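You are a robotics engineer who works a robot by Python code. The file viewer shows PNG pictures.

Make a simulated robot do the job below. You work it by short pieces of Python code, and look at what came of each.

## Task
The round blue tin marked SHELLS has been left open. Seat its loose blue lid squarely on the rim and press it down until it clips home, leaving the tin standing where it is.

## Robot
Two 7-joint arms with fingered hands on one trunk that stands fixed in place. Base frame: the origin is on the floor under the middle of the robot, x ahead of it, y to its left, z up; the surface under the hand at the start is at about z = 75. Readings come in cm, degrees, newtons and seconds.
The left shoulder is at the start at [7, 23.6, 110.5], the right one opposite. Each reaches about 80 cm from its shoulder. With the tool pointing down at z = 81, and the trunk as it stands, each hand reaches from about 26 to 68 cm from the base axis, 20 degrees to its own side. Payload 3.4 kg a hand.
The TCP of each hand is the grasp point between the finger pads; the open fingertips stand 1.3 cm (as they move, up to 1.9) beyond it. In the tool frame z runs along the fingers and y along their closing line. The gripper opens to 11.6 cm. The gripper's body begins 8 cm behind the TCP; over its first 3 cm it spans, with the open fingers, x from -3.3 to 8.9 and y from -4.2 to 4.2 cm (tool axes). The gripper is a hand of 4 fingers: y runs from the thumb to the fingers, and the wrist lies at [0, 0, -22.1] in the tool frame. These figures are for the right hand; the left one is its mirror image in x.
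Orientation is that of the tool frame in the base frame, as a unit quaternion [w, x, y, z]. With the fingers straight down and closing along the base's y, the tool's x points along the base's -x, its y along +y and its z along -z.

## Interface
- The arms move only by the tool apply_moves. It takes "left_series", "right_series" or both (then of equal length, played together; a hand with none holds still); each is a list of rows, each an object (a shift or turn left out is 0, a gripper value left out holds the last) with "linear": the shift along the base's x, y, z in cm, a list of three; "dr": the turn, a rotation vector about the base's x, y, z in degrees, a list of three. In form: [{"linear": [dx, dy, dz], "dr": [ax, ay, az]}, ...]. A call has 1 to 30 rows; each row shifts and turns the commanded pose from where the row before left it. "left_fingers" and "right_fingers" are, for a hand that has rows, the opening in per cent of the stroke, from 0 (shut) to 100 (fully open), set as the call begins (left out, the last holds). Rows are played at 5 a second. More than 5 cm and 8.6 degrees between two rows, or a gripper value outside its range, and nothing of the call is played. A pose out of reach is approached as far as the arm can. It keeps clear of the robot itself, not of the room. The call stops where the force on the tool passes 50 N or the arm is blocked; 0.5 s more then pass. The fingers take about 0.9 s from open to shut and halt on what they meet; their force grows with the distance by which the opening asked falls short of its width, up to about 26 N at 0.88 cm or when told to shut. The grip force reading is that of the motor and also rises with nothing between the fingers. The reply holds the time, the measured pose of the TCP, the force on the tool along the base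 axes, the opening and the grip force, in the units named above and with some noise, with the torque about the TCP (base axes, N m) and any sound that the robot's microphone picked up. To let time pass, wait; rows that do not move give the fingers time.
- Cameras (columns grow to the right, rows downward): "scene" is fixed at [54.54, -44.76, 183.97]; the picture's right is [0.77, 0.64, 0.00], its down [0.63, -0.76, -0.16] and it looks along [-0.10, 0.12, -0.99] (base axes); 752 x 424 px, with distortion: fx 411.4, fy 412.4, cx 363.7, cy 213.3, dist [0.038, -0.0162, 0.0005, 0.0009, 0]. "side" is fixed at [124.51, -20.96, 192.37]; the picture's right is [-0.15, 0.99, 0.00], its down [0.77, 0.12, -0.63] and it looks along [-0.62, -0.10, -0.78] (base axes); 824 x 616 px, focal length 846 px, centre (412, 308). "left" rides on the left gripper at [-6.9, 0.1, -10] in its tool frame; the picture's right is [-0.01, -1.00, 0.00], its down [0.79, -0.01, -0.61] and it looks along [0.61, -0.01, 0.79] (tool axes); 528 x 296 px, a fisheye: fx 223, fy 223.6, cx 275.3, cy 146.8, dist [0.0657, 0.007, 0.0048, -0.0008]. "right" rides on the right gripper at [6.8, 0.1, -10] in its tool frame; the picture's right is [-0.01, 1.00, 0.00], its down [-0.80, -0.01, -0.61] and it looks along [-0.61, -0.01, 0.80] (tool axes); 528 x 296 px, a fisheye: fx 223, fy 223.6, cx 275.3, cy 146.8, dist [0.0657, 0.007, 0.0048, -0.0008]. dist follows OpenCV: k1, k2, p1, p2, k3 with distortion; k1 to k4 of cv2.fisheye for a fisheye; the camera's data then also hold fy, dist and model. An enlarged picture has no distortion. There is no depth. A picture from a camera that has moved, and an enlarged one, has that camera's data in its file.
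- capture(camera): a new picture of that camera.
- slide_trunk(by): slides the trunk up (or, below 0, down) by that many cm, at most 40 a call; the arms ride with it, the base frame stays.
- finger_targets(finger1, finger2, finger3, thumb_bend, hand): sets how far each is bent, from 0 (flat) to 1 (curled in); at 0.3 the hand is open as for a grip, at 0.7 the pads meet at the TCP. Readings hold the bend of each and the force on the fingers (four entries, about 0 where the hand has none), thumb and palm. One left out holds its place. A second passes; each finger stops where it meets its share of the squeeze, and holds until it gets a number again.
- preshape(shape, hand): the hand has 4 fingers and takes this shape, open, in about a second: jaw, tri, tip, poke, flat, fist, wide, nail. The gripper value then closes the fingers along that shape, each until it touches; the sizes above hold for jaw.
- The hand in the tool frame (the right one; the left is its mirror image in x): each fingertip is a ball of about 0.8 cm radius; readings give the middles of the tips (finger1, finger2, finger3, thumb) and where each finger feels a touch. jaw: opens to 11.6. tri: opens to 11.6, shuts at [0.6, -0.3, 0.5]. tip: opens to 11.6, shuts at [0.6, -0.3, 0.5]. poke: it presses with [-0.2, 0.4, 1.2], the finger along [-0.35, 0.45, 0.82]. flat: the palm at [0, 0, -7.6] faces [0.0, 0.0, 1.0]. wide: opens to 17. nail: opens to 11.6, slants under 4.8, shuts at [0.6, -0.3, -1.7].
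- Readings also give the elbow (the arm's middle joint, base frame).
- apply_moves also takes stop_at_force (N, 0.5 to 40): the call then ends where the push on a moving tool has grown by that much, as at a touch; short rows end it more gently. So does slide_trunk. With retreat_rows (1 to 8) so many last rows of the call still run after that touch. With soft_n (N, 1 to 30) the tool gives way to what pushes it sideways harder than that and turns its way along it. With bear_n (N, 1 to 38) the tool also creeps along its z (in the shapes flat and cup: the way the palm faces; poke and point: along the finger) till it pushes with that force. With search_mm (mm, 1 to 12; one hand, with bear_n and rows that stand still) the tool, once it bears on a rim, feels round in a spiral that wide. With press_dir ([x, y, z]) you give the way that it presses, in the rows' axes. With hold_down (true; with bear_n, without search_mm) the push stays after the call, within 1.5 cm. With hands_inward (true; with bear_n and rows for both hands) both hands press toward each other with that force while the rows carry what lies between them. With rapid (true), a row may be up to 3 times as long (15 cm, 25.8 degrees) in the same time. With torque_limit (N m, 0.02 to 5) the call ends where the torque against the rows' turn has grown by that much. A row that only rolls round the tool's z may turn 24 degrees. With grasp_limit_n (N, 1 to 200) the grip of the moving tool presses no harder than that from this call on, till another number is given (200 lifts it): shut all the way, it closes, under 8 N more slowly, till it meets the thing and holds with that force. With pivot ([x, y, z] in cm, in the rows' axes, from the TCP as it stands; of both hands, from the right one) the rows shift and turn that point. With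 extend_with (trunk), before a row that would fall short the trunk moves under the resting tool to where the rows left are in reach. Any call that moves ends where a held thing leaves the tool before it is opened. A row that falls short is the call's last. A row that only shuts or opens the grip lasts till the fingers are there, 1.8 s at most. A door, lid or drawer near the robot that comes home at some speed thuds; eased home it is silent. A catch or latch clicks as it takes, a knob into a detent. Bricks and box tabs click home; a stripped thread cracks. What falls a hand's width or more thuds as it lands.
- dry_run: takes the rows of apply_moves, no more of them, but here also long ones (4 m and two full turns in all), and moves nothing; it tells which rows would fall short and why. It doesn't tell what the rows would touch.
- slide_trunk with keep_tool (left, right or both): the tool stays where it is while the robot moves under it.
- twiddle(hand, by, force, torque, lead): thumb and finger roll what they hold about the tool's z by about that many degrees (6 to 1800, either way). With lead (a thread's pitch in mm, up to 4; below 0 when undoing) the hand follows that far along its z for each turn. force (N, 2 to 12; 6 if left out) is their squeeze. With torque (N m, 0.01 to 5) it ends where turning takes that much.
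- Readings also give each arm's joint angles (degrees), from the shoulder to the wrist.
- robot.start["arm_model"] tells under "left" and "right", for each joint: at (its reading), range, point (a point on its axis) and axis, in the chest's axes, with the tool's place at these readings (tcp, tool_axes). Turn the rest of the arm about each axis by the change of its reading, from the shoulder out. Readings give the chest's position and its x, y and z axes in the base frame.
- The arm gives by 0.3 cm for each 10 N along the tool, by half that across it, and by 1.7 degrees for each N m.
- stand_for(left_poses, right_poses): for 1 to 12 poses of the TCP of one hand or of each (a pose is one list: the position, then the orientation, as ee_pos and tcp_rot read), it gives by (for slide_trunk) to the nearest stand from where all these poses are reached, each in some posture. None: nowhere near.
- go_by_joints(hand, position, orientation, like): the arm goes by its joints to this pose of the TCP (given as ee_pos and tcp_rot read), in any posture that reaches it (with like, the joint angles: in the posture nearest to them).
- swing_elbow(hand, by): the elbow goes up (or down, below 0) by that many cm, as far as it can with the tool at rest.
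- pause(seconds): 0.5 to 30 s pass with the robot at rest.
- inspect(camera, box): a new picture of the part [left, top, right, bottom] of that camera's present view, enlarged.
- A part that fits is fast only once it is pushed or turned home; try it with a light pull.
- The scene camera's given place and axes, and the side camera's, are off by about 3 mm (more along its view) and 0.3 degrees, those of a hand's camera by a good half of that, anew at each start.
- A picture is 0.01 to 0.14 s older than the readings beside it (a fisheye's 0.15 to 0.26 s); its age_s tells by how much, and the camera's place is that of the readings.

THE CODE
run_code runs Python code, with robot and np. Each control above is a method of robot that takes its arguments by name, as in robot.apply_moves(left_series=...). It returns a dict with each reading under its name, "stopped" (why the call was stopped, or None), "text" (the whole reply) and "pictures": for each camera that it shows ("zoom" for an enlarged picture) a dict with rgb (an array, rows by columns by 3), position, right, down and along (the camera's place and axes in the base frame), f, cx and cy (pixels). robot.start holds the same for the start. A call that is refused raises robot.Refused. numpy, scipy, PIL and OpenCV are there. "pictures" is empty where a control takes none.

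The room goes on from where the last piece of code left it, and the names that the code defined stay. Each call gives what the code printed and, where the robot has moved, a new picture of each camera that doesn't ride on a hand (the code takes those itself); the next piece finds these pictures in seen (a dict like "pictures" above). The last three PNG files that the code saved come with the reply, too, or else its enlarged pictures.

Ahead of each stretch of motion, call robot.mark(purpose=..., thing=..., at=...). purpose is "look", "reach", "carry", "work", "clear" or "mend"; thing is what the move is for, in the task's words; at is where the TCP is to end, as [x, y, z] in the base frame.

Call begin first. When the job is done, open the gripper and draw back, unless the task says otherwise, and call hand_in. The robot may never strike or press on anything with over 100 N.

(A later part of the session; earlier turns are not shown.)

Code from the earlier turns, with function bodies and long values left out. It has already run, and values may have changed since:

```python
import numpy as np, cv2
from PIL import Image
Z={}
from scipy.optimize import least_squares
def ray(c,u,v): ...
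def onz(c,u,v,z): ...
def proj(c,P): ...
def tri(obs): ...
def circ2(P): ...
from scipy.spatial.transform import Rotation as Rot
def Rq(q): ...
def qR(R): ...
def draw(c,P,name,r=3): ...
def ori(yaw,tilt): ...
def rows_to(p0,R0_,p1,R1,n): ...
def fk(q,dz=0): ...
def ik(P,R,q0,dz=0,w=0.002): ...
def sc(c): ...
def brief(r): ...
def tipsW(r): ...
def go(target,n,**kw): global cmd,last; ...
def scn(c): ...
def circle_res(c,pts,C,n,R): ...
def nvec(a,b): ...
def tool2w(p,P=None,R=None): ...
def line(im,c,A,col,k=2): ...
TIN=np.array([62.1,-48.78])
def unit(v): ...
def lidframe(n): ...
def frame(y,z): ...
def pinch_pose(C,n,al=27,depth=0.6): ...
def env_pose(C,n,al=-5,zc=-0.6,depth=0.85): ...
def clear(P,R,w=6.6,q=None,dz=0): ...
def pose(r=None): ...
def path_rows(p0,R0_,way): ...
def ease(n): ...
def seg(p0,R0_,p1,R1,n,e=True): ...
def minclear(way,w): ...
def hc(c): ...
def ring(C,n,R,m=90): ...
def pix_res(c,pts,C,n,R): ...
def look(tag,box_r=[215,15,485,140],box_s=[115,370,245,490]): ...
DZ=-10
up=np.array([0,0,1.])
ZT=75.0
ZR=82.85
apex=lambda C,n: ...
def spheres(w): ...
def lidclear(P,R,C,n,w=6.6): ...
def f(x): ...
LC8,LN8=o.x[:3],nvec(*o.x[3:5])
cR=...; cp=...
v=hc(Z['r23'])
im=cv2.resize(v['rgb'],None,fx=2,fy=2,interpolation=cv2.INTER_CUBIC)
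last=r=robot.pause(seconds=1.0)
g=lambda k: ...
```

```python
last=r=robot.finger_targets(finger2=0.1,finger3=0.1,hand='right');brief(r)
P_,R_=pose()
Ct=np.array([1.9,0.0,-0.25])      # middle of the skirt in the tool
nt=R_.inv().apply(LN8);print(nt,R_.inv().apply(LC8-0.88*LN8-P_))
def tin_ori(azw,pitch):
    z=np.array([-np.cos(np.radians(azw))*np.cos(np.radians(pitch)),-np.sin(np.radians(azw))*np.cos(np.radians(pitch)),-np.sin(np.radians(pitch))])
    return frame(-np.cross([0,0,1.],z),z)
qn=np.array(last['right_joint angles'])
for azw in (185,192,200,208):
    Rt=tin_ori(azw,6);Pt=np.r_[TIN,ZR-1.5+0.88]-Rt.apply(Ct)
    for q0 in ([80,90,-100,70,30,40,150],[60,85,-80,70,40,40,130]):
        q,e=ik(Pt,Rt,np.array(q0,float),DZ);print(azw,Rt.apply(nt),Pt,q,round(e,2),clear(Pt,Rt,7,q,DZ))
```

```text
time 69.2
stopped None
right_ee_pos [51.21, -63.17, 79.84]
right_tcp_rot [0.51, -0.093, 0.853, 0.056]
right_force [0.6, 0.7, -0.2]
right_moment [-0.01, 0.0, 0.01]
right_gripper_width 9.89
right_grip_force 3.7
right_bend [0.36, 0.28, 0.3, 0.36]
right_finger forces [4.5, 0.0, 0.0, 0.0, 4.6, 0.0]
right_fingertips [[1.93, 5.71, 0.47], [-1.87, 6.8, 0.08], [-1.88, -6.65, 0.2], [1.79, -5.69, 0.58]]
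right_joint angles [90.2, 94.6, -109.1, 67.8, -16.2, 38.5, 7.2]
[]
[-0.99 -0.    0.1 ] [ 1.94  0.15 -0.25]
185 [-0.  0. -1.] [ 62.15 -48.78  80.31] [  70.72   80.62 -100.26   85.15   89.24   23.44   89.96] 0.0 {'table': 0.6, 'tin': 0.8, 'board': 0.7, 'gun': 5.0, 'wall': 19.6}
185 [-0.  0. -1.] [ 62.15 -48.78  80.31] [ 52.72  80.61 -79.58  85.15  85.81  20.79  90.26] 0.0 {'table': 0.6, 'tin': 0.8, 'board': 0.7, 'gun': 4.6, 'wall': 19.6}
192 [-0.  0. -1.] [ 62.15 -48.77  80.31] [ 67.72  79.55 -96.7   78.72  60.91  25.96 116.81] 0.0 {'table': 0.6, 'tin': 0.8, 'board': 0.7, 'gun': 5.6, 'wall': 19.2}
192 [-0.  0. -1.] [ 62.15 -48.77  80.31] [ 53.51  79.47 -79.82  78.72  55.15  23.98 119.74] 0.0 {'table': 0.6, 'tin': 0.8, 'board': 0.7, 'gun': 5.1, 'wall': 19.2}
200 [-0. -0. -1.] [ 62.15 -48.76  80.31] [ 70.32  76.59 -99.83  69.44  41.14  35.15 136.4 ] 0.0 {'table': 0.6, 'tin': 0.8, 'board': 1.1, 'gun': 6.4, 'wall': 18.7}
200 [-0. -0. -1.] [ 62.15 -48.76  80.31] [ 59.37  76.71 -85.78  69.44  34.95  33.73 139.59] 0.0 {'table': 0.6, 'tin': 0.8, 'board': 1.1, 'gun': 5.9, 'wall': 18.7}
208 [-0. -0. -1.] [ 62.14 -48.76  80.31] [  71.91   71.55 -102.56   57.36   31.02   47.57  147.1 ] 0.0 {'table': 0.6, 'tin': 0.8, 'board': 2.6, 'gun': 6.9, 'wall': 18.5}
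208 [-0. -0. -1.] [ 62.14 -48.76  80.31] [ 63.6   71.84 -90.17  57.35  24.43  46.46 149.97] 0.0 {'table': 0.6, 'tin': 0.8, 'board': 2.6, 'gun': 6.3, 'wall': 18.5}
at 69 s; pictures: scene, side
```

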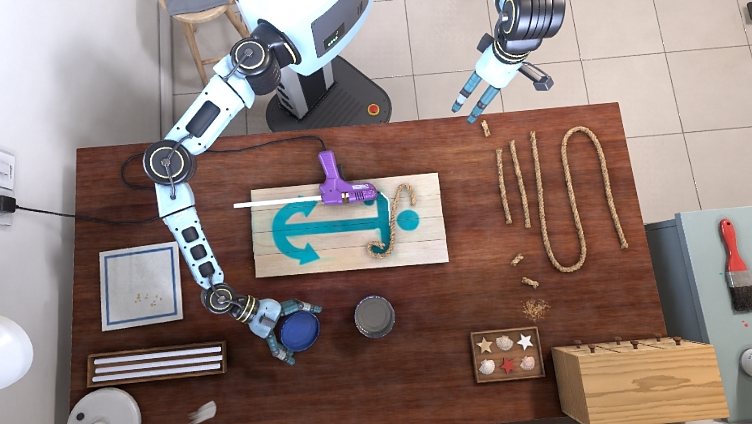

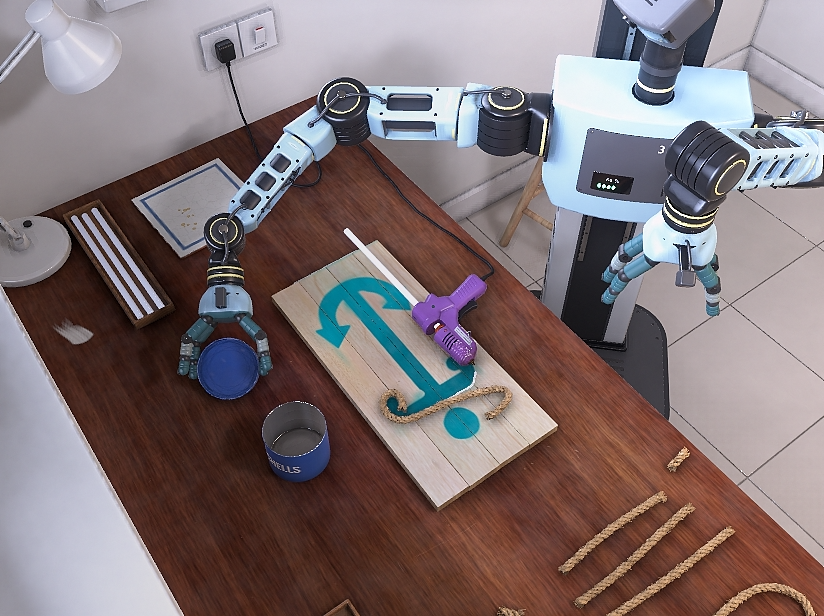

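```python
Rt=tin_ori(203,6)
Phov=np.r_[TIN,ZR+1.2+0.88]-Rt.apply(Ct);print(Phov)
robot.mark(purpose='carry',thing='blue lid',at=[float(x) for x in Phov])
last=r=robot.apply_moves(right_series=[{'linear':[0,0,z]} for z in (0.3,0.6,0.7,0.4)]+[{'linear':[0,0,0]}]*2);cp=cp+[0,0,2.0]
brief(r)
Z['r25']=robot.inspect(camera='right',box=[110,20,450,190])['pictures']['zoom']
Image.fromarray(cv2.resize(np.dstack([g('r24'),g('r25'),g('r25')]),None,fx=2,fy=2,interpolation=cv2.INTER_CUBIC)).save('diff25r.png')
def ori_roll(az,pitch,roll):
    z=np.array([np.cos(np.radians(az))*np.cos(np.radians(pitch)),np.sin(np.radians(az))*np.cos(np.radians(pitch)),-np.sin(np.radians(pitch))])
    return frame(np.cross([0,0,1.],z),z)*Rot.from_euler('z',roll,degrees=True)
z0=cR.apply([0,0,1]);az0=np.degrees(np.arctan2(z0[1],z0[0]));pi0=-np.degrees(np.arcsin(z0[2]))
print(az0,pi0,np.degrees((ori_roll(az0,pi0,0)*cR.inv()).magnitude()),np.degrees((ori_roll(23,6,180)*Rt.inv()).magnitude()))
N=28
sp=np.minimum(1,np.minimum(np.arange(1,N+1)/4,(N+1-np.arange(1,N+1))/4));A=np.cumsum(sp)/sp.sum()
Pmid=np.array([55.5,-56.0,87.2])
wayR=[]
for k,a in enumerate(A):
    hz=1-(1-min(1,(k+1)/13))**2
    b=a*a
    p=np.r_[cp[:2]+(Pmid-cp)[:2]*b,cp[2]+(Pmid[2]-cp[2])*hz]
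    wayR.append((p,ori_roll(az0+(23-az0)*a,pi0+(6-pi0)*a,180*a)))
rowsR=path_rows(cp,cR,wayR);print(max(np.linalg.norm(x['dr']) for x in rowsR),minclear(wayR,6.8))
Pab=Phov+[0,0,4.0]
wayT=seg(Pmid,Rt,Pab,Rt,7)+seg(Pab,Rt,Phov,Rt,5);print(minclear(wayT,6.8))
print(robot.dry_run(right_series=rowsR+path_rows(Pmid,Rt,[(Pab,Rt),(Phov-[0,0,2.7],Rt)]))['text'])
```

```text
[ 62.15 -48.76  83.01]
time 70.5
stopped None
right_ee_pos [51.11, -63.17, 81.78]
right_tcp_rot [0.51, -0.093, 0.853, 0.056]
right_force [0.7, 0.1, -0.7]
right_moment [0.0, 0.01, 0.01]
right_gripper_width 9.89
right_grip_force 4.6
right_bend [0.36, 0.28, 0.3, 0.36]
right_finger forces [4.6, 0.1, 0.0, 0.2, 4.5, 0.0]
right_fingertips [[1.93, 5.71, 0.47], [-1.87, 6.8, 0.08], [-1.88, -6.65, 0.2], [1.79, -5.69, 0.58]]
right_joint angles [90.5, 96.0, -105.1, 69.4, -22.8, 39.6, 13.1]
["right joints allow a turn about the tool's z of: [160.0, -190.0]"]
12.394493830719052 28.220769665893844 1.7807600516558803e-15 1.9476840171514757e-14
7.209854570850582 {'table': 4.0, 'tin': 4.1, 'board': 5.5, 'gun': 16.9, 'wall': 16.6}
{'table': 3.3, 'tin': 0.8, 'board': 4.0, 'gun': 15.2, 'wall': 18.4}
every row is in reach
right fingertips at the last pose, as now bent (base frame): [[65.1, -53.8, 82.2], [64.8, -55.1, 78.4], [59.6, -42.7, 78.4], [60.6, -43.3, 82.1]]
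at 71 s; pictures: scene, side, diff25r.png
```

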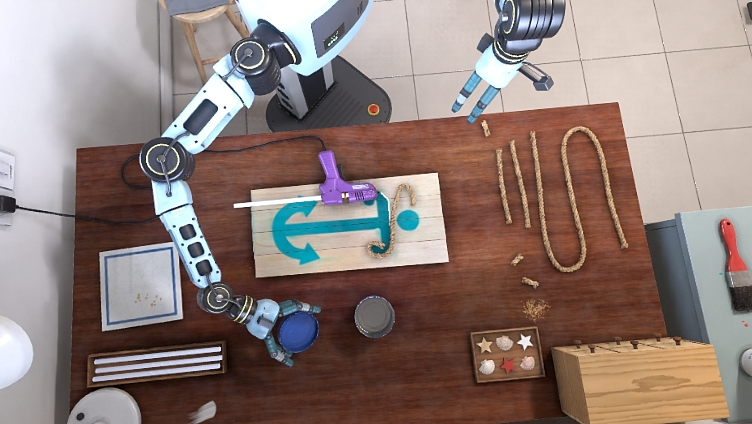

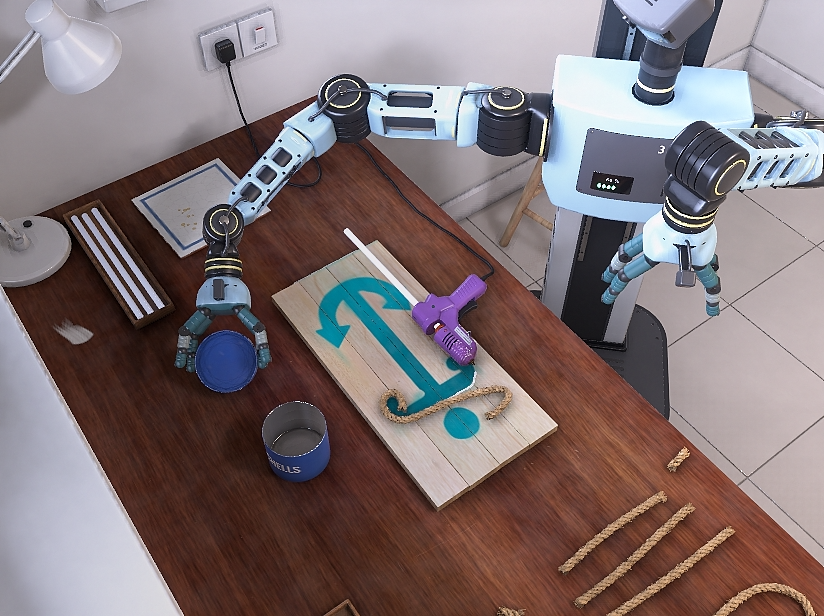

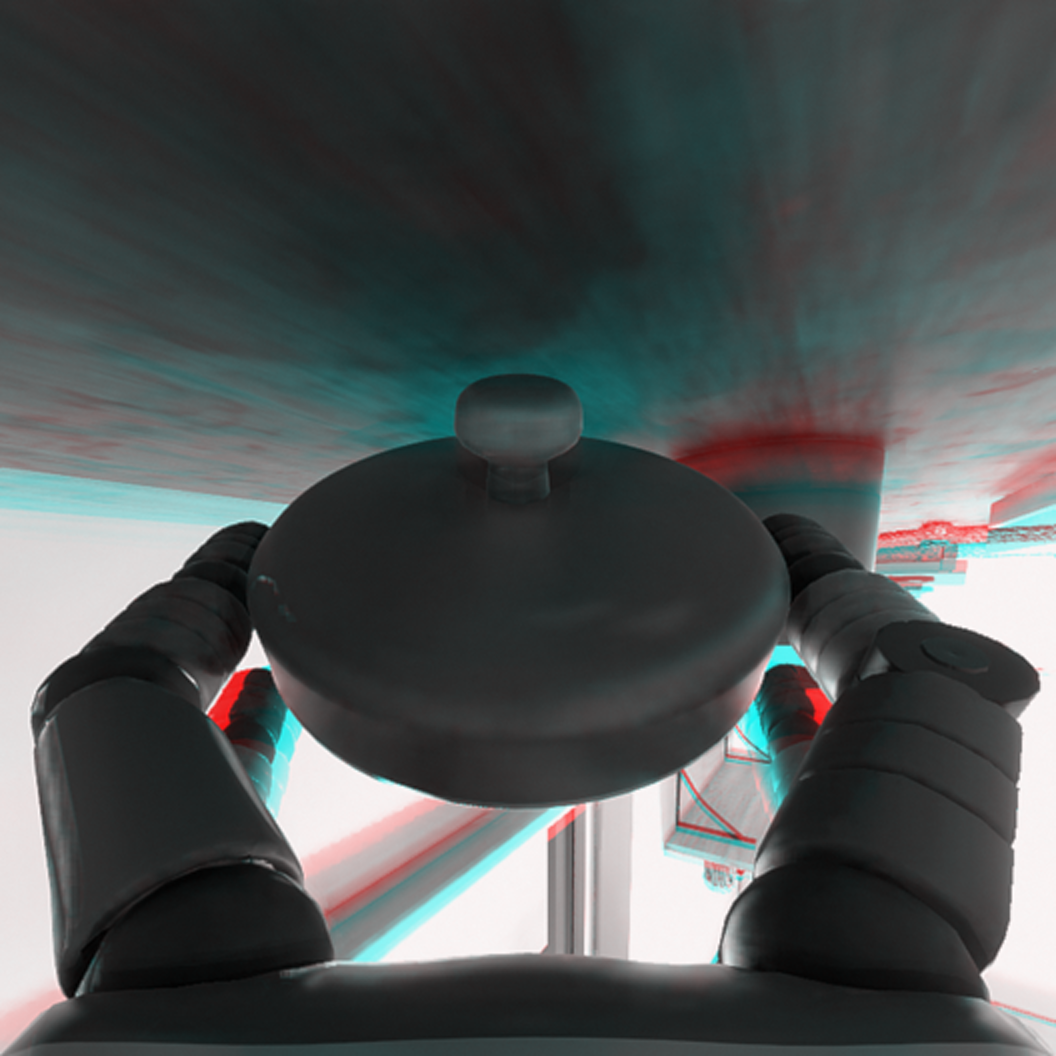

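```python
robot.mark(purpose='carry',thing='blue lid',at=[float(x) for x in Phov])
last=r=robot.apply_moves(right_series=rowsR+[{'linear':[0,0,0]}]);cp,cR=wayR[-1]
brief(r)
R26=robot.capture(camera='right')['pictures']['right']
Image.fromarray(R26['rgb']).resize((1056,592),Image.LANCZOS).save('r26.png')
Z['r26']=robot.inspect(camera='right',box=[110,20,450,190])['pictures']['zoom']
Image.fromarray(cv2.resize(np.dstack([g('r25'),g('r26'),g('r26')]),None,fx=2,fy=2,interpolation=cv2.INTER_CUBIC)).save('diff26r.png')
Z['side26']=robot.inspect(camera='side',box=[185,320,355,495])['pictures']['zoom'];Image.fromarray(Z['side26']['rgb']).save('side26.png')
```

```text
time 76.7
stopped None
right_ee_pos [55.59, -56.09, 87.17]
right_tcp_rot [-0.134, 0.728, 0.149, 0.656]
right_force [-0.8, 0.3, 0.3]
right_moment [0.03, 0.04, -0.03]
right_gripper_width 9.87
right_grip_force 4.2
right_bend [0.36, 0.28, 0.3, 0.36]
right_finger forces [4.6, 0.1, 0.0, 0.0, 4.6, 0.0]
right_fingertips [[1.93, 5.71, 0.47], [-1.87, 6.8, 0.08], [-1.88, -6.65, 0.2], [1.79, -5.69, 0.58]]
right_joint angles [76.3, 90.5, -96.7, 69.7, 18.2, 45.8, 158.7]
["right joints allow a turn about the tool's z of: [10.0, -330.0]"]
at 77 s; pictures: scene, side, r26.png, diff26r.png, side26.png
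```

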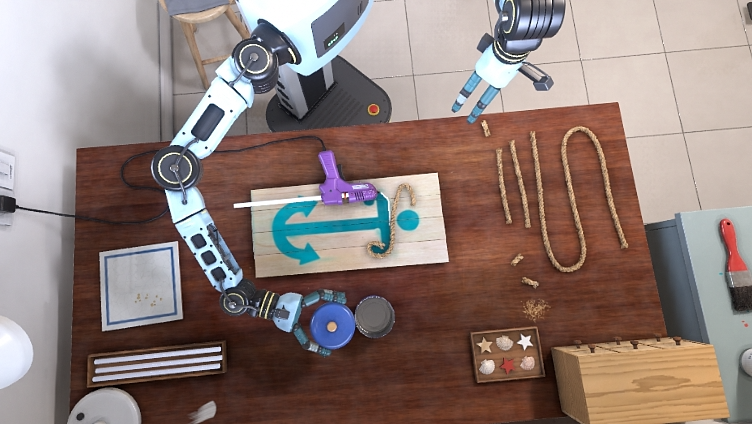

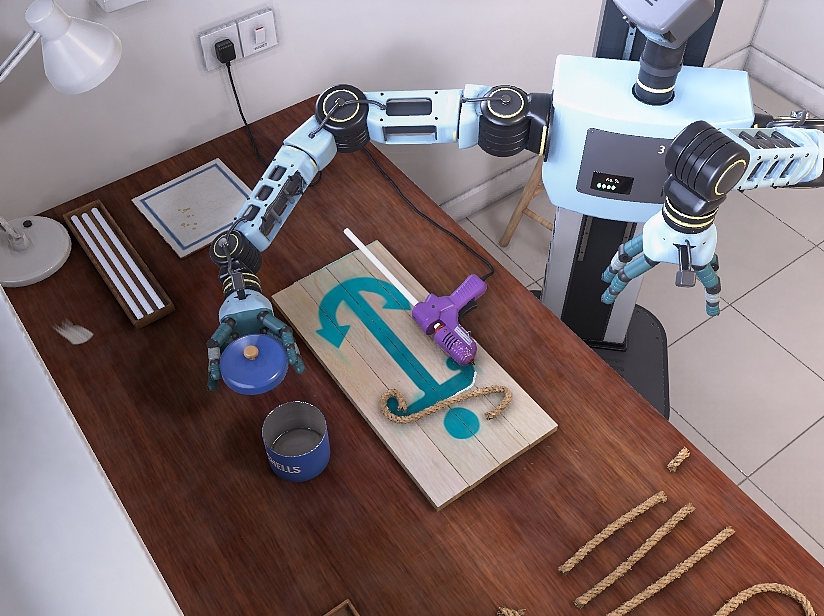

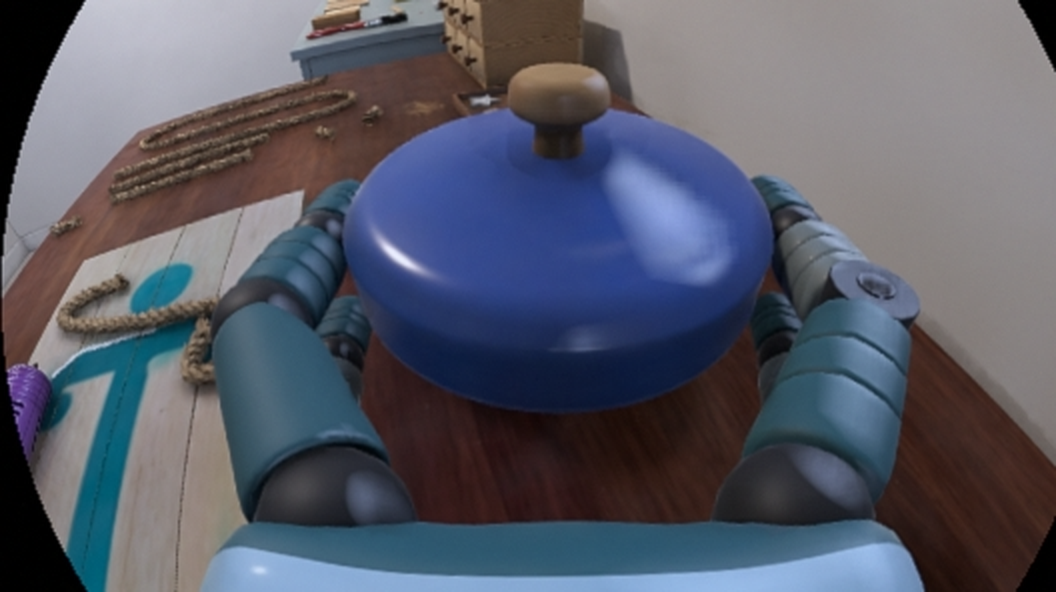

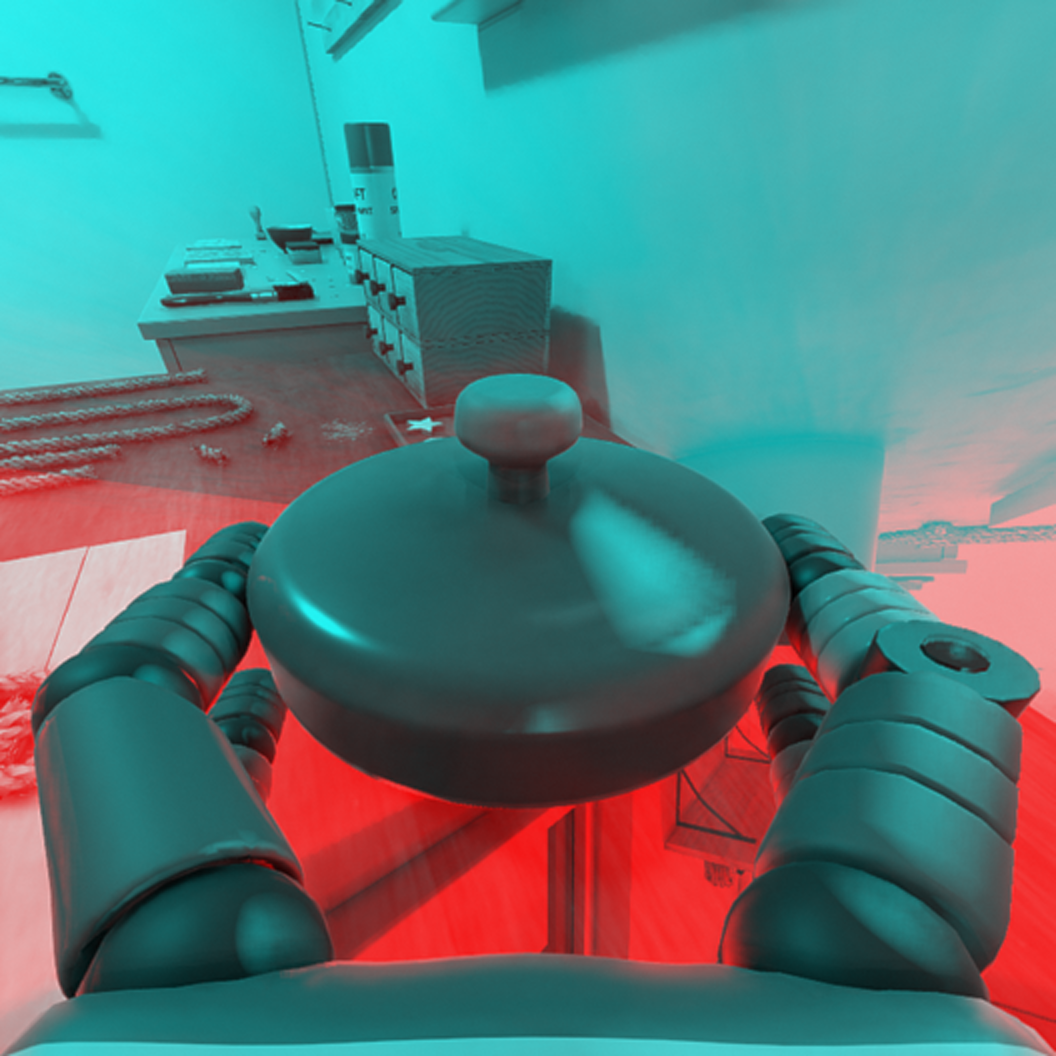

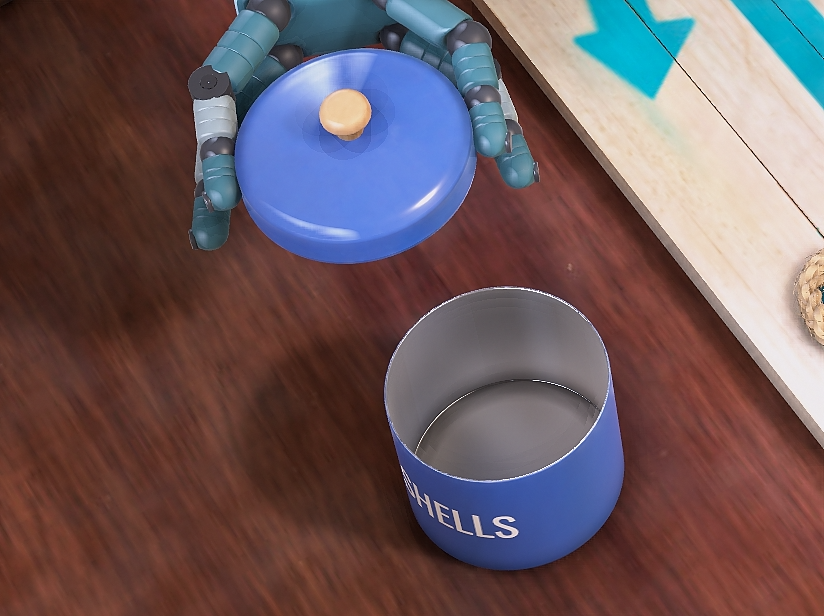

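```python
from scipy.spatial import ConvexHull
from scipy.ndimage import map_coordinates,gaussian_filter
Z['sideL26']=robot.inspect(camera='side',box=[205,322,305,402])['pictures']['zoom']
Z['sceneL26']=robot.inspect(camera='scene',box=[298,292,368,362])['pictures']['zoom']
Z['sceneT26']=robot.inspect(camera='scene',box=[340,282,410,352])['pictures']['zoom']
Z['sideT26']=robot.inspect(camera='side',box=[240,390,350,495])['pictures']['zoom']
Z['rL26']=robot.inspect(camera='right',box=[160,20,400,215])['pictures']['zoom']
def hull_pts(c,C,a,prof):
    U=np.vstack([proj(c,ring(C+a*h,a,rr,240)) for rr,h in prof]);H=ConvexHull(U);return H
def hull_dist(H,pts):
    return (pts@H.equations[:,:2].T+H.equations[:,2]).max(1)
def edges(c,H,feat,win,ok,m=120):
    V=H.points[H.vertices];V=np.vstack([V,V[:1]]);L=np.r_[0,np.cumsum(np.linalg.norm(np.diff(V,axis=0),axis=1))]
    sN=np.linspace(0,L[-1],m,endpoint=False);f=lambda s_:np.c_[np.interp(s_%L[-1],L,V[:,0]),np.interp(s_%L[-1],L,V[:,1])]
    Pm=f(sN);Tn=f(sN+3)-f(sN-3);Tn/=np.linalg.norm(Tn,axis=1)[:,None];Nn=np.c_[Tn[:,1],-Tn[:,0]]
    if np.mean(((Pm-Pm.mean(0))*Nn).sum(1))<0:Nn=-Nn
    im=c['rgb'].astype(float);F=gaussian_filter(feat(im),0.8);t=np.arange(-win,win+0.01,0.25);out=[]
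    for p,nn in zip(Pm,Nn):
        Q=p+np.outer(t,nn)
        if Q.min()<6 or Q[:,0].max()>im.shape[1]-7 or Q[:,1].max()>im.shape[0]-7: continue
        gr=-np.gradient(map_coordinates(F,[Q[:,1],Q[:,0]],order=3));k=np.argmax(gr);e=Q[k]
        if k in (0,len(t)-1): continue
        o_=im[int(round(e[1]+5*nn[1])),int(round(e[0]+5*nn[0]))];i_=im[int(round(e[1]-4*nn[1])),int(round(e[0]-4*nn[0]))]
        if ok(i_,o_): out.append(e)
    return np.array(out)
blue=lambda im:im[...,2]-0.7*im[...,0]-0.3*im[...,1]
oklid=lambda i,o:(i[2]>i[0]+20 and i[2]>i[1]+12 and o[0]>=o[2]-3)
wood=lambda im:im[...,1]+im[...,0]-1.2*im[...,2]
PROF=[(5.0,0),(5.09,0.15),(5.05,1.55),(4.85,1.85),(4.55,2.05),(1.5,2.6)]
def fitlid(cs,C,a,prof=PROF,free_tilt=True,win=9,name=None):
    x=np.r_[C,a[:2]/a[2]]
    for it,w in enumerate((win,5)):
        E=[edges(c,hull_pts(c,x[:3],nvec(*x[3:]),prof),blue,w,oklid) for c,_ in cs]
        def f(x):
            return np.concatenate([wt*hull_dist(hull_pts(c,x[:3],nvec(*x[3:]),prof),e)/c['f']*((x[:3]-c['position'])@c['along']) for (c,wt),e in zip(cs,E)]+[np.zeros(2) if free_tilt else 50*(x[3:]-a[:2]/a[2])])
        o=least_squares(f,x,loss='soft_l1',f_scale=0.02,x_scale=[1,1,1,.2,.2],diff_step=None);x=o.x
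    return x[:3],nvec(*x[3:]),E,np.sqrt(np.mean(o.fun**2))
def show(c,C,a,E,name,prof=PROF,k=1):
    im=cv2.resize(c['rgb'],None,fx=k,fy=k,interpolation=cv2.INTER_CUBIC);H=hull_pts(c,C,a,prof)
    cv2.polylines(im,[((H.points[H.vertices]+0.5)*k-0.5).round().astype(np.int32)],True,(255,0,0),1)
    for e in E: cv2.circle(im,(int(round((e[0]+.5)*k-.5)),int(round((e[1]+.5)*k-.5))),2,(0,255,0),-1)
    for rr,h in ((1.1,3.85),(0.8,4.3)): line(im,c,ring(C+a*h,a,rr),(255,255,0),k)
    Image.fromarray(im).save(name)
# reference: the lid flat on the table at the start
C0,a0,E0,rms=fitlid([(sc(Z['side_lid']),1),(scn(Z['scene_lid']),1)],np.array([50.86,-69.25,75.0]),up);print('start lid',C0,a0,rms)
P_,R_=pose();a1=-R_.apply(nt);C1=P_+R_.apply(Ct)-0.88*a1;print('predicted',C1,a1)
Cf,af,Ef,rms=fitlid([(sc(Z['sideL26']),1),(scn(Z['sceneL26']),1)],C1,a1,win=12);print('fixed cams',Cf,af,rms)
Ch,ah,Eh,rms=fitlid([(hc(Z['rL26']),1)],C1,a1,win=12);print('hand cam',Ch,ah,rms)
show(sc(Z['sideL26']),Cf,af,Ef[0],'fit_side.png');show(scn(Z['sceneL26']),Cf,af,Ef[1],'fit_scene.png');show(hc(Z['rL26']),Ch,ah,Eh[0],'fit_hand.png',k=2)
```

```text
start lid [ 50.8 -69.3  74.8] [-0.   -0.01  1.  ] 0.04044182793689527
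predicted [ 55.54 -56.11  88.21] [-0.  0.  1.]
fixed cams [ 55.53 -55.76  87.89] [-0.01 -0.08  1.  ] 0.051234285459789294
hand cam [ 55.51 -55.92  87.99] [-0.01 -0.01  1.  ] 0.009663308834577231
at 77 s; pictures: fit_side.png, fit_scene.png, fit_hand.png
```

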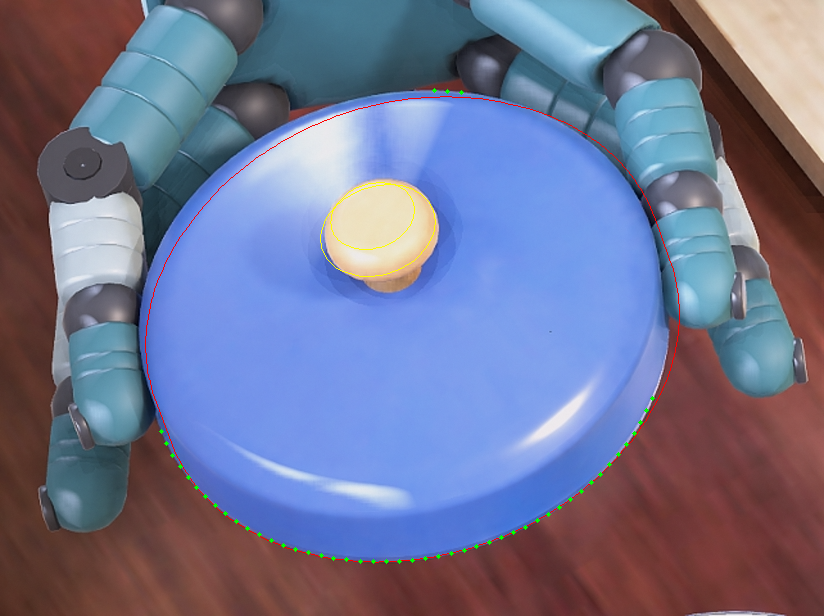

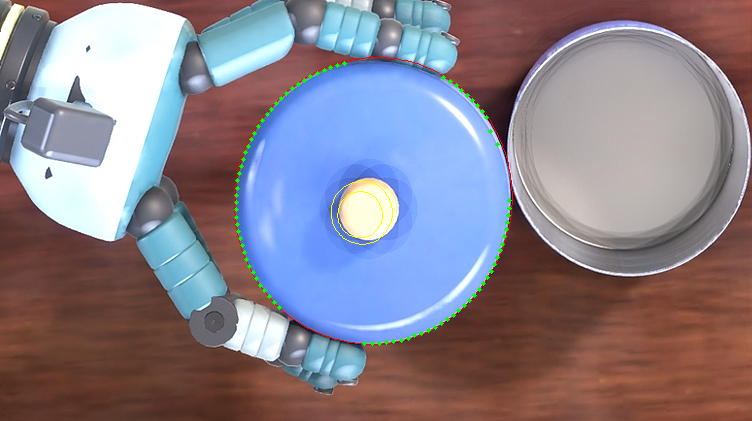

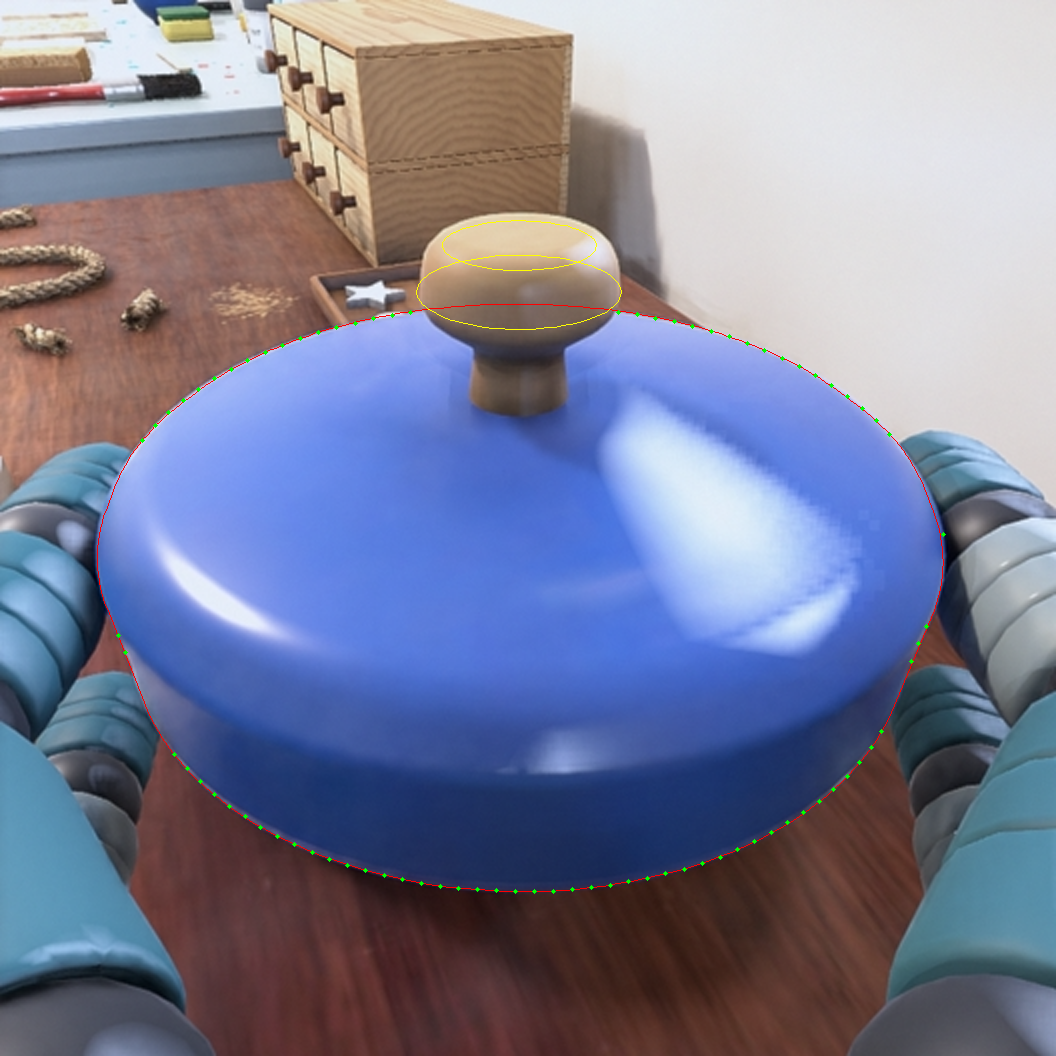

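```python
def fit_xy(c,C,a,prof,feat=blue,ok=oklid,win=10,fitscale=False):
    x=np.r_[C[:2],1.0]
    pr=lambda x:[(rr*x[2],h) for rr,h in prof]
    for w in (win,5):
        E=edges(c,hull_pts(c,np.r_[x[:2],C[2]],a,pr(x)),feat,w,ok,m=160)
        f=lambda x:np.r_[hull_dist(hull_pts(c,np.r_[x[:2],C[2]],a,pr(x)),E)/c['f']*((C-c['position'])@c['along']),(0.01 if fitscale else 100)*(x[2]-1)]
        o=least_squares(f,x,loss='soft_l1',f_scale=0.02);x=o.x
    return x,E,np.sqrt(np.mean(o.fun**2))
np.set_printoptions(precision=3,suppress=True)
TP=[(4.72,0),(4.79,0.1),(4.79,7.85)]
oktin=lambda i,o:(o[0]>o[2]+15 and i[2]>i[0]-25)
TT={}
for k,c in (('side',sc(Z['sideT26'])),('scene',scn(Z['sceneT26']))):
    x,E,rms=fit_xy(c,np.r_[TIN,ZT],up,TP,ok=oktin,fitscale=True);TT[k]=x;print('tin',k,x,len(E),rms)
    im=c['rgb'].copy();H=hull_pts(c,np.r_[x[:2],ZT],up,[(rr*x[2],h) for rr,h in TP]);cv2.polylines(im,[H.points[H.vertices].round().astype(np.int32)],True,(255,0,0),1)
    for e in E: cv2.circle(im,(int(round(e[0])),int(round(e[1]))),1,(0,255,0),-1)
    Image.fromarray(im).save('tinfit_'+k+'.png')
print(ah, R_.inv().apply(Ch-P_),R_.inv().apply(ah))
for z in (87.9,88.0,88.2):
  for k,c in (('side',sc(Z['sideL26'])),('scene',scn(Z['sceneL26']))):
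    x,E,rms=fit_xy(c,np.r_[Ch[:2],z],ah,PROF,fitscale=(k=='scene'));print(z,'lid',k,x,len(E),round(rms,3),'to tin',TT[k][:2]-x[:2])
for z in (74.9,75.0,75.1):
  for k,c in (('side',sc(Z['side_lid'])),('scene',scn(Z['scene_lid']))):
    x,E,rms=fit_xy(c,np.r_[50.85,-69.3,z],up,PROF,fitscale=True);print(z,'start lid',k,x,len(E),round(rms,3))
```

```text
tin side [ 62.135 -48.836   1.003] 159 0.009627027281188565
tin scene [ 62.12  -48.746   1.004] 135 0.02036872824364979
[-0.007 -0.008  1.   ] [ 0.81  -0.184 -0.096] [ 0.994  0.005 -0.114]
87.9 lid side [ 55.503 -55.969   1.   ] 80 0.037 to tin [6.632 7.133]
87.9 lid scene [ 55.545 -55.818   0.992] 116 0.027 to tin [6.576 7.072]
88.0 lid side [ 55.564 -55.937   1.   ] 80 0.037 to tin [6.571 7.101]
88.0 lid scene [ 55.544 -55.806   0.991] 116 0.026 to tin [6.576 7.06 ]
88.2 lid side [ 55.687 -55.876   1.   ] 80 0.037 to tin [6.448 7.04 ]
88.2 lid scene [ 55.542 -55.781   0.988] 115 0.026 to tin [6.579 7.035]
74.9 start lid side [ 50.86  -69.285   0.994] 160 0.016
74.9 start lid scene [ 50.807 -69.248   0.991] 160 0.006
75.0 start lid side [ 50.923 -69.243   0.993] 160 0.016
75.0 start lid scene [ 50.81  -69.224   0.99 ] 160 0.005
75.1 start lid side [ 50.986 -69.202   0.992] 160 0.016
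75.1 start lid scene [ 50.814 -69.201   0.989] 160 0.005
at 77 s; pictures: tinfit_side.png, tinfit_scene.png
```

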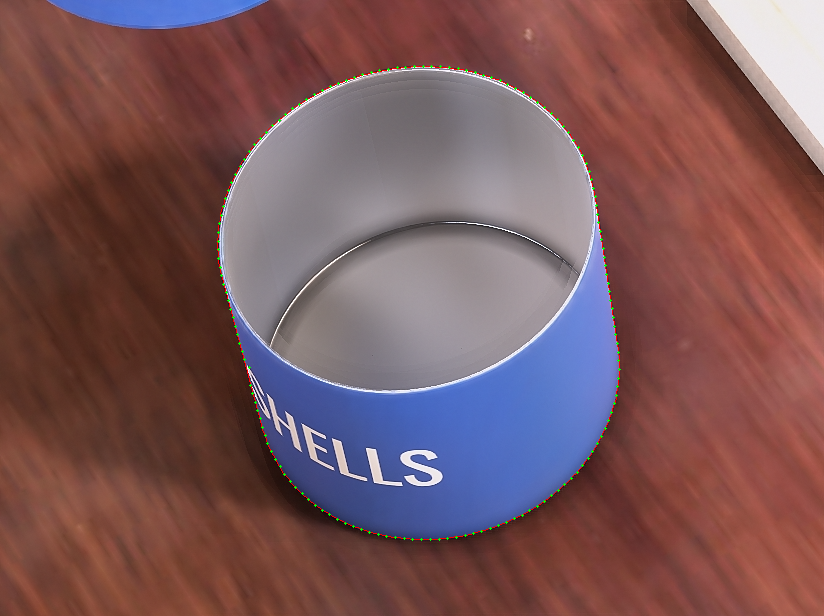

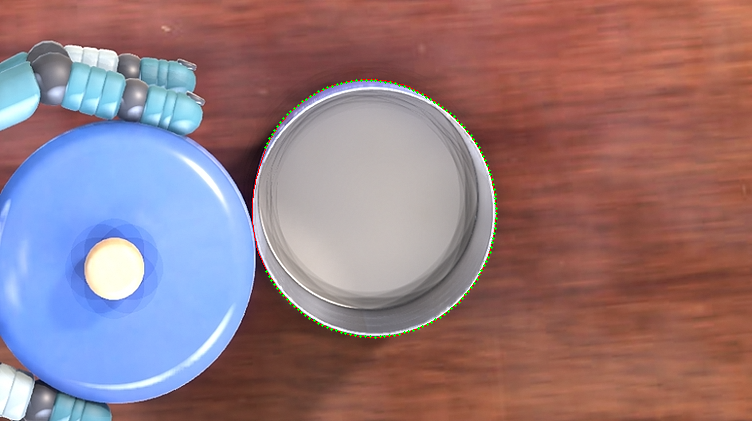

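```python
Rt2=Rot.from_rotvec([-0.007,0.006,0])*cR
Phov=np.array([62.14,-48.98,82.75])
mid=np.array([62.14,-48.98,86.6])
way=seg(cp,cR,mid,Rt2,7,e=False)
way=[(p+[0,0,0.35*np.sin(np.pi*(k+1)/7)],R_) for k,(p,R_) in enumerate(seg(cp,cR,mid,Rt2,7))]+seg(mid,Rt2,Phov,Rt2,6)
print(minclear(way,6.7))
robot.mark(purpose='carry',thing='blue lid',at=[62.14,-48.98,81.0])
last=r=robot.apply_moves(right_series=path_rows(cp,cR,way)+[{'linear':[0,0,0]}]*2);cp,cR=way[-1]
brief(r)
def measure(tag):
    Z['sideL'+tag]=robot.inspect(camera='side',box=[240,380,350,490])['pictures']['zoom']
    Z['sceneL'+tag]=robot.inspect(camera='scene',box=[340,282,410,352])['pictures']['zoom']
    Z['rL'+tag]=robot.inspect(camera='right',box=[160,20,400,265])['pictures']['zoom']
    Image.fromarray(Z['sideL'+tag]['rgb']).save('sideL'+tag+'.png');Image.fromarray(Z['sceneL'+tag]['rgb']).save('sceneL'+tag+'.png')
    Image.fromarray(cv2.resize(Z['rL'+tag]['rgb'],None,fx=2,fy=2,interpolation=cv2.INTER_CUBIC)).save('rL'+tag+'.png')
measure('27')
P_,R_=pose();Cp=P_+R_.apply([0.81,-0.184,-0.096]);ap=R_.apply([0.994,0.005,-0.114]);ap=unit(ap);print('lid by kinematics',Cp,ap)
x,E,rms=fit_xy(scn(Z['sceneL27']),Cp,ap,PROF,fitscale=True);print('scene',x,len(E),rms,'to tin',TT['scene'][:2]-x[:2])
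```

```text
{'table': 3.1, 'tin': 0.6, 'board': 4.0, 'gun': 15.3, 'wall': 18.4}
time 79.7
stopped None
right_ee_pos [62.19, -48.89, 82.81]
right_tcp_rot [-0.132, 0.73, 0.15, 0.653]
right_force [-1.5, -0.5, -0.6]
right_moment [0.0, -0.01, -0.02]
right_gripper_width 9.87
right_grip_force 4.4
right_bend [0.36, 0.28, 0.3, 0.36]
right_finger forces [4.6, 0.1, 0.1, 0.0, 4.6, 0.0]
right_fingertips [[1.93, 5.71, 0.47], [-1.87, 6.8, 0.08], [-1.88, -6.65, 0.2], [1.79, -5.69, 0.58]]
right_joint angles [69.6, 78.6, -93.2, 69.6, 27.2, 35.9, 148.2]
["right joints allow a turn about the tool's z of: [30.0, -360.0]"]
lid by kinematics [ 62.112 -48.72   83.625] [-0.001 -0.003  1.   ]
scene [ 62.191 -48.803   0.99 ] 127 0.04885397289169022 to tin [-0.071  0.057]
at 80 s; pictures: scene, side, sideL27.png, sceneL27.png, rL27.png
```

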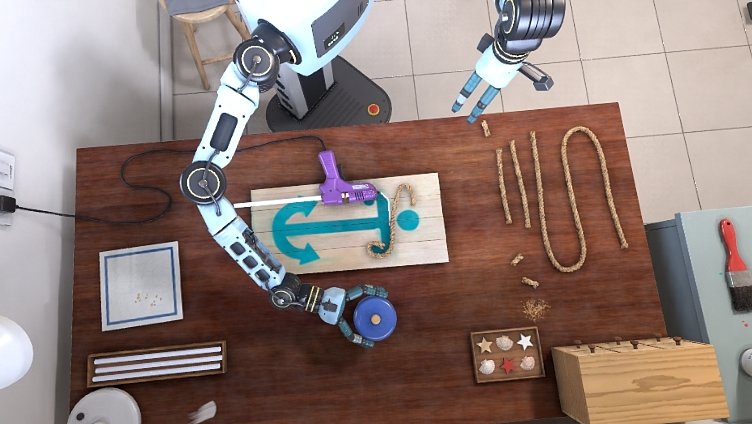

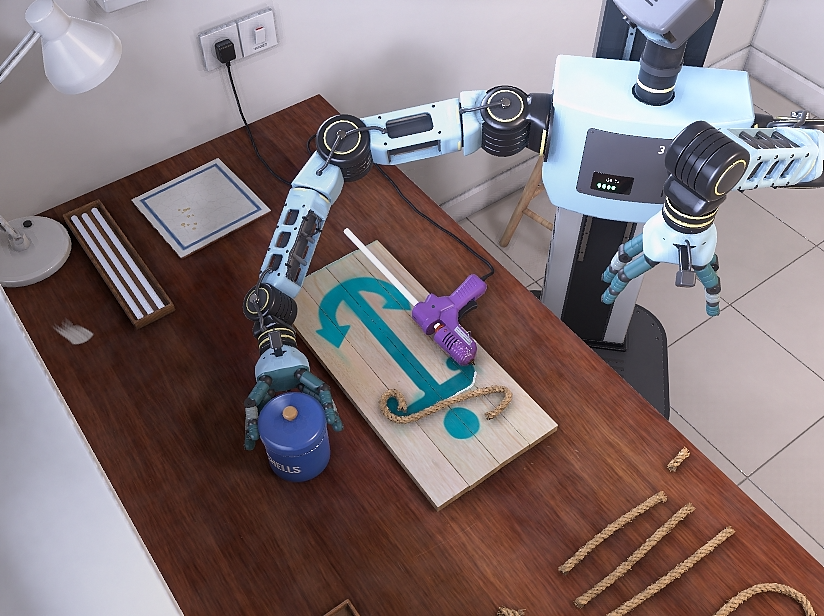

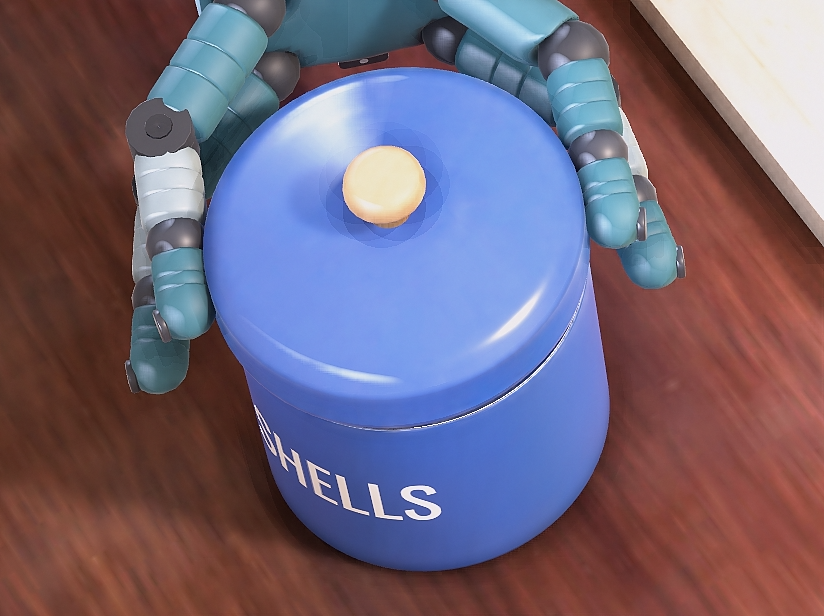

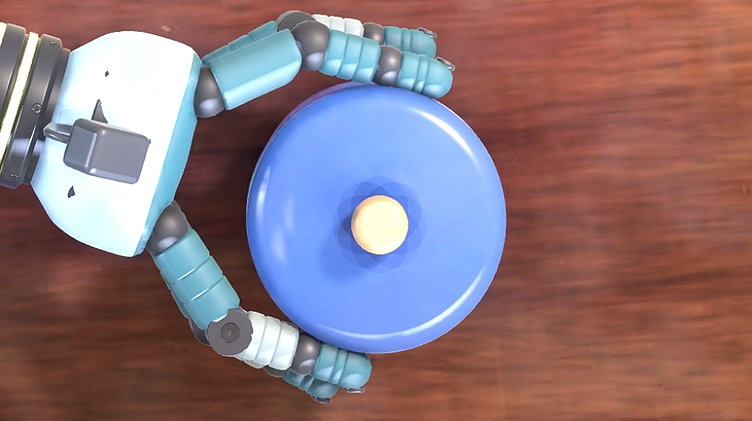

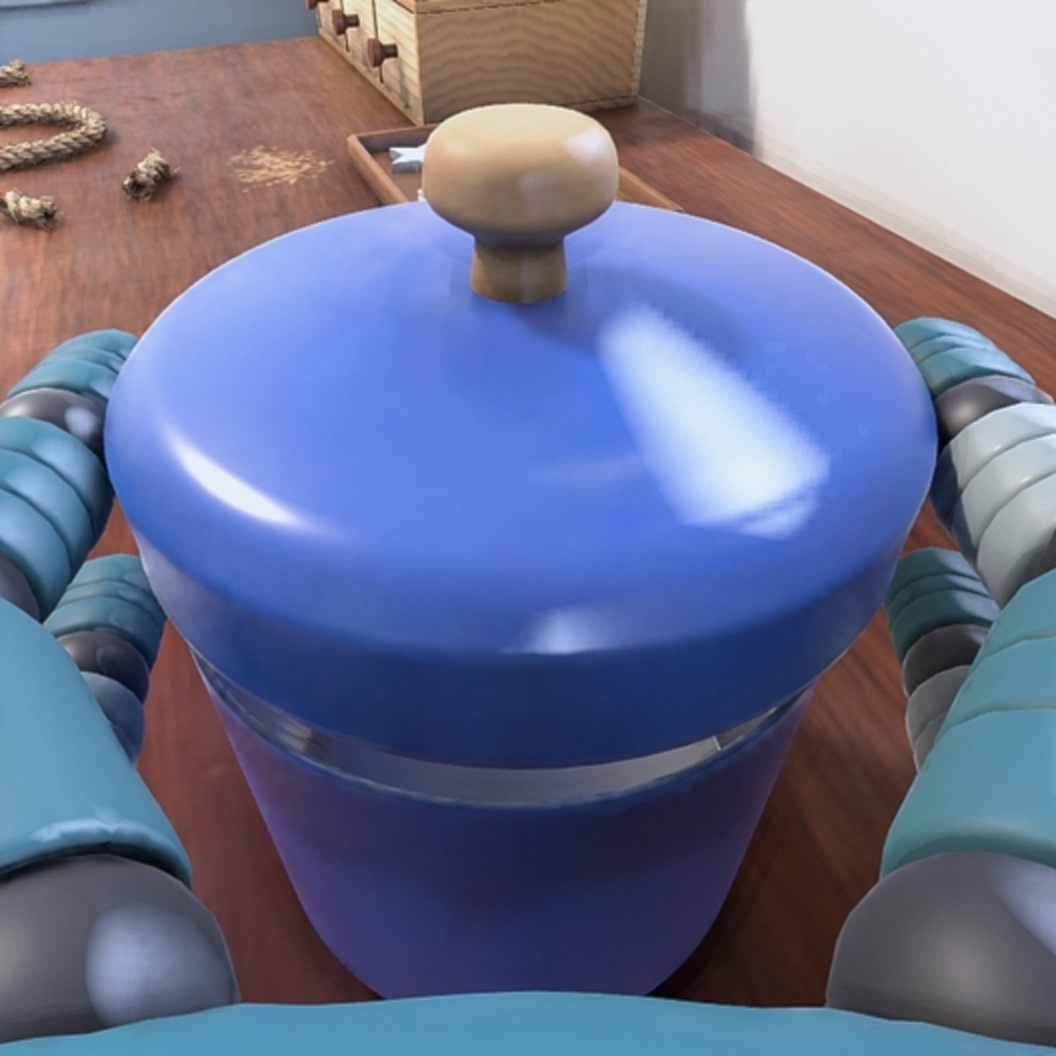

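```python
def refine(tag,Cp,ap):
    out={}
    c=hc(Z['rL'+tag])
    Ch,ah,Eh,rms=fitlid([(c,1)],Cp,ap,win=8);print('hand: lid',Ch,ah,len(Eh[0]),round(rms,3))
    # tin's flanks in the hand picture
    H=hull_pts(c,np.r_[TIN,ZT],up,TP);E=edges(c,H,blue,12,lambda i,o:(o[0]>o[2]+8 and i[2]>i[0]+10),m=300)
    E=E[hull_dist(hull_pts(c,Ch,ah,PROF),E)>8]
    f=lambda x:hull_dist(hull_pts(c,np.r_[x,ZT],up,[(rr*1.002,h) for rr,h in TP]),E)/c['f']*13
    o=least_squares(f,TIN,loss='soft_l1',f_scale=0.02);print('hand: tin',o.x,len(E),np.sqrt(np.mean(o.fun**2)),'lid to tin',o.x-Ch[:2])
    im=cv2.resize(c['rgb'],None,fx=2,fy=2,interpolation=cv2.INTER_CUBIC)
    line(im,c,ring(np.r_[o.x,ZR],up,4.8),(255,0,0));line(im,c,ring(Ch,ah,5.0),(255,255,0))
    for e in np.vstack([E,Eh[0]]): cv2.circle(im,(int(e[0]*2),int(e[1]*2)),2,(0,255,0),-1)
    Image.fromarray(im).save('fit_hand.png')
    c=scn(Z['sceneL'+tag]);E=edges(c,hull_pts(c,Cp,ap,PROF),blue,7,oklid,m=200)
    E=E[hull_dist(hull_pts(c,np.r_[TT['scene'][:2],ZT],up,TP),E)>4]
    pr=[(rr*0.99,h) for rr,h in PROF]
    o=least_squares(lambda x:hull_dist(hull_pts(c,np.r_[x,Cp[2]],ap,pr),E)/c['f']*100,Cp[:2],loss='soft_l1',f_scale=0.02)
    print('scene: lid',o.x,len(E),np.sqrt(np.mean(o.fun**2)),'lid to tin',TT['scene'][:2]-o.x)
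    show(c,np.r_[o.x,Cp[2]],ap,E,'fit_scene.png',pr)
    c=sc(Z['sideL'+tag]);pr=[(rr*0.993,h) for rr,h in PROF]
    show(c,np.r_[TT['side'][:2],Cp[2]],ap,[],'fit_side.png',pr)
refine('27',Cp,ap)
```

```text
hand: lid [ 62.106 -48.885  83.755] [0.002 0.008 1.   ] 46 0.029
hand: tin [ 61.987 -48.888] 89 0.011799909117099596 lid to tin [-0.12  -0.003]
scene: lid [ 62.197 -48.803] 123 0.009602852115226327 lid to tin [-0.077  0.057]
at 80 s; pictures: fit_hand.png, fit_scene.png, fit_side.png
```

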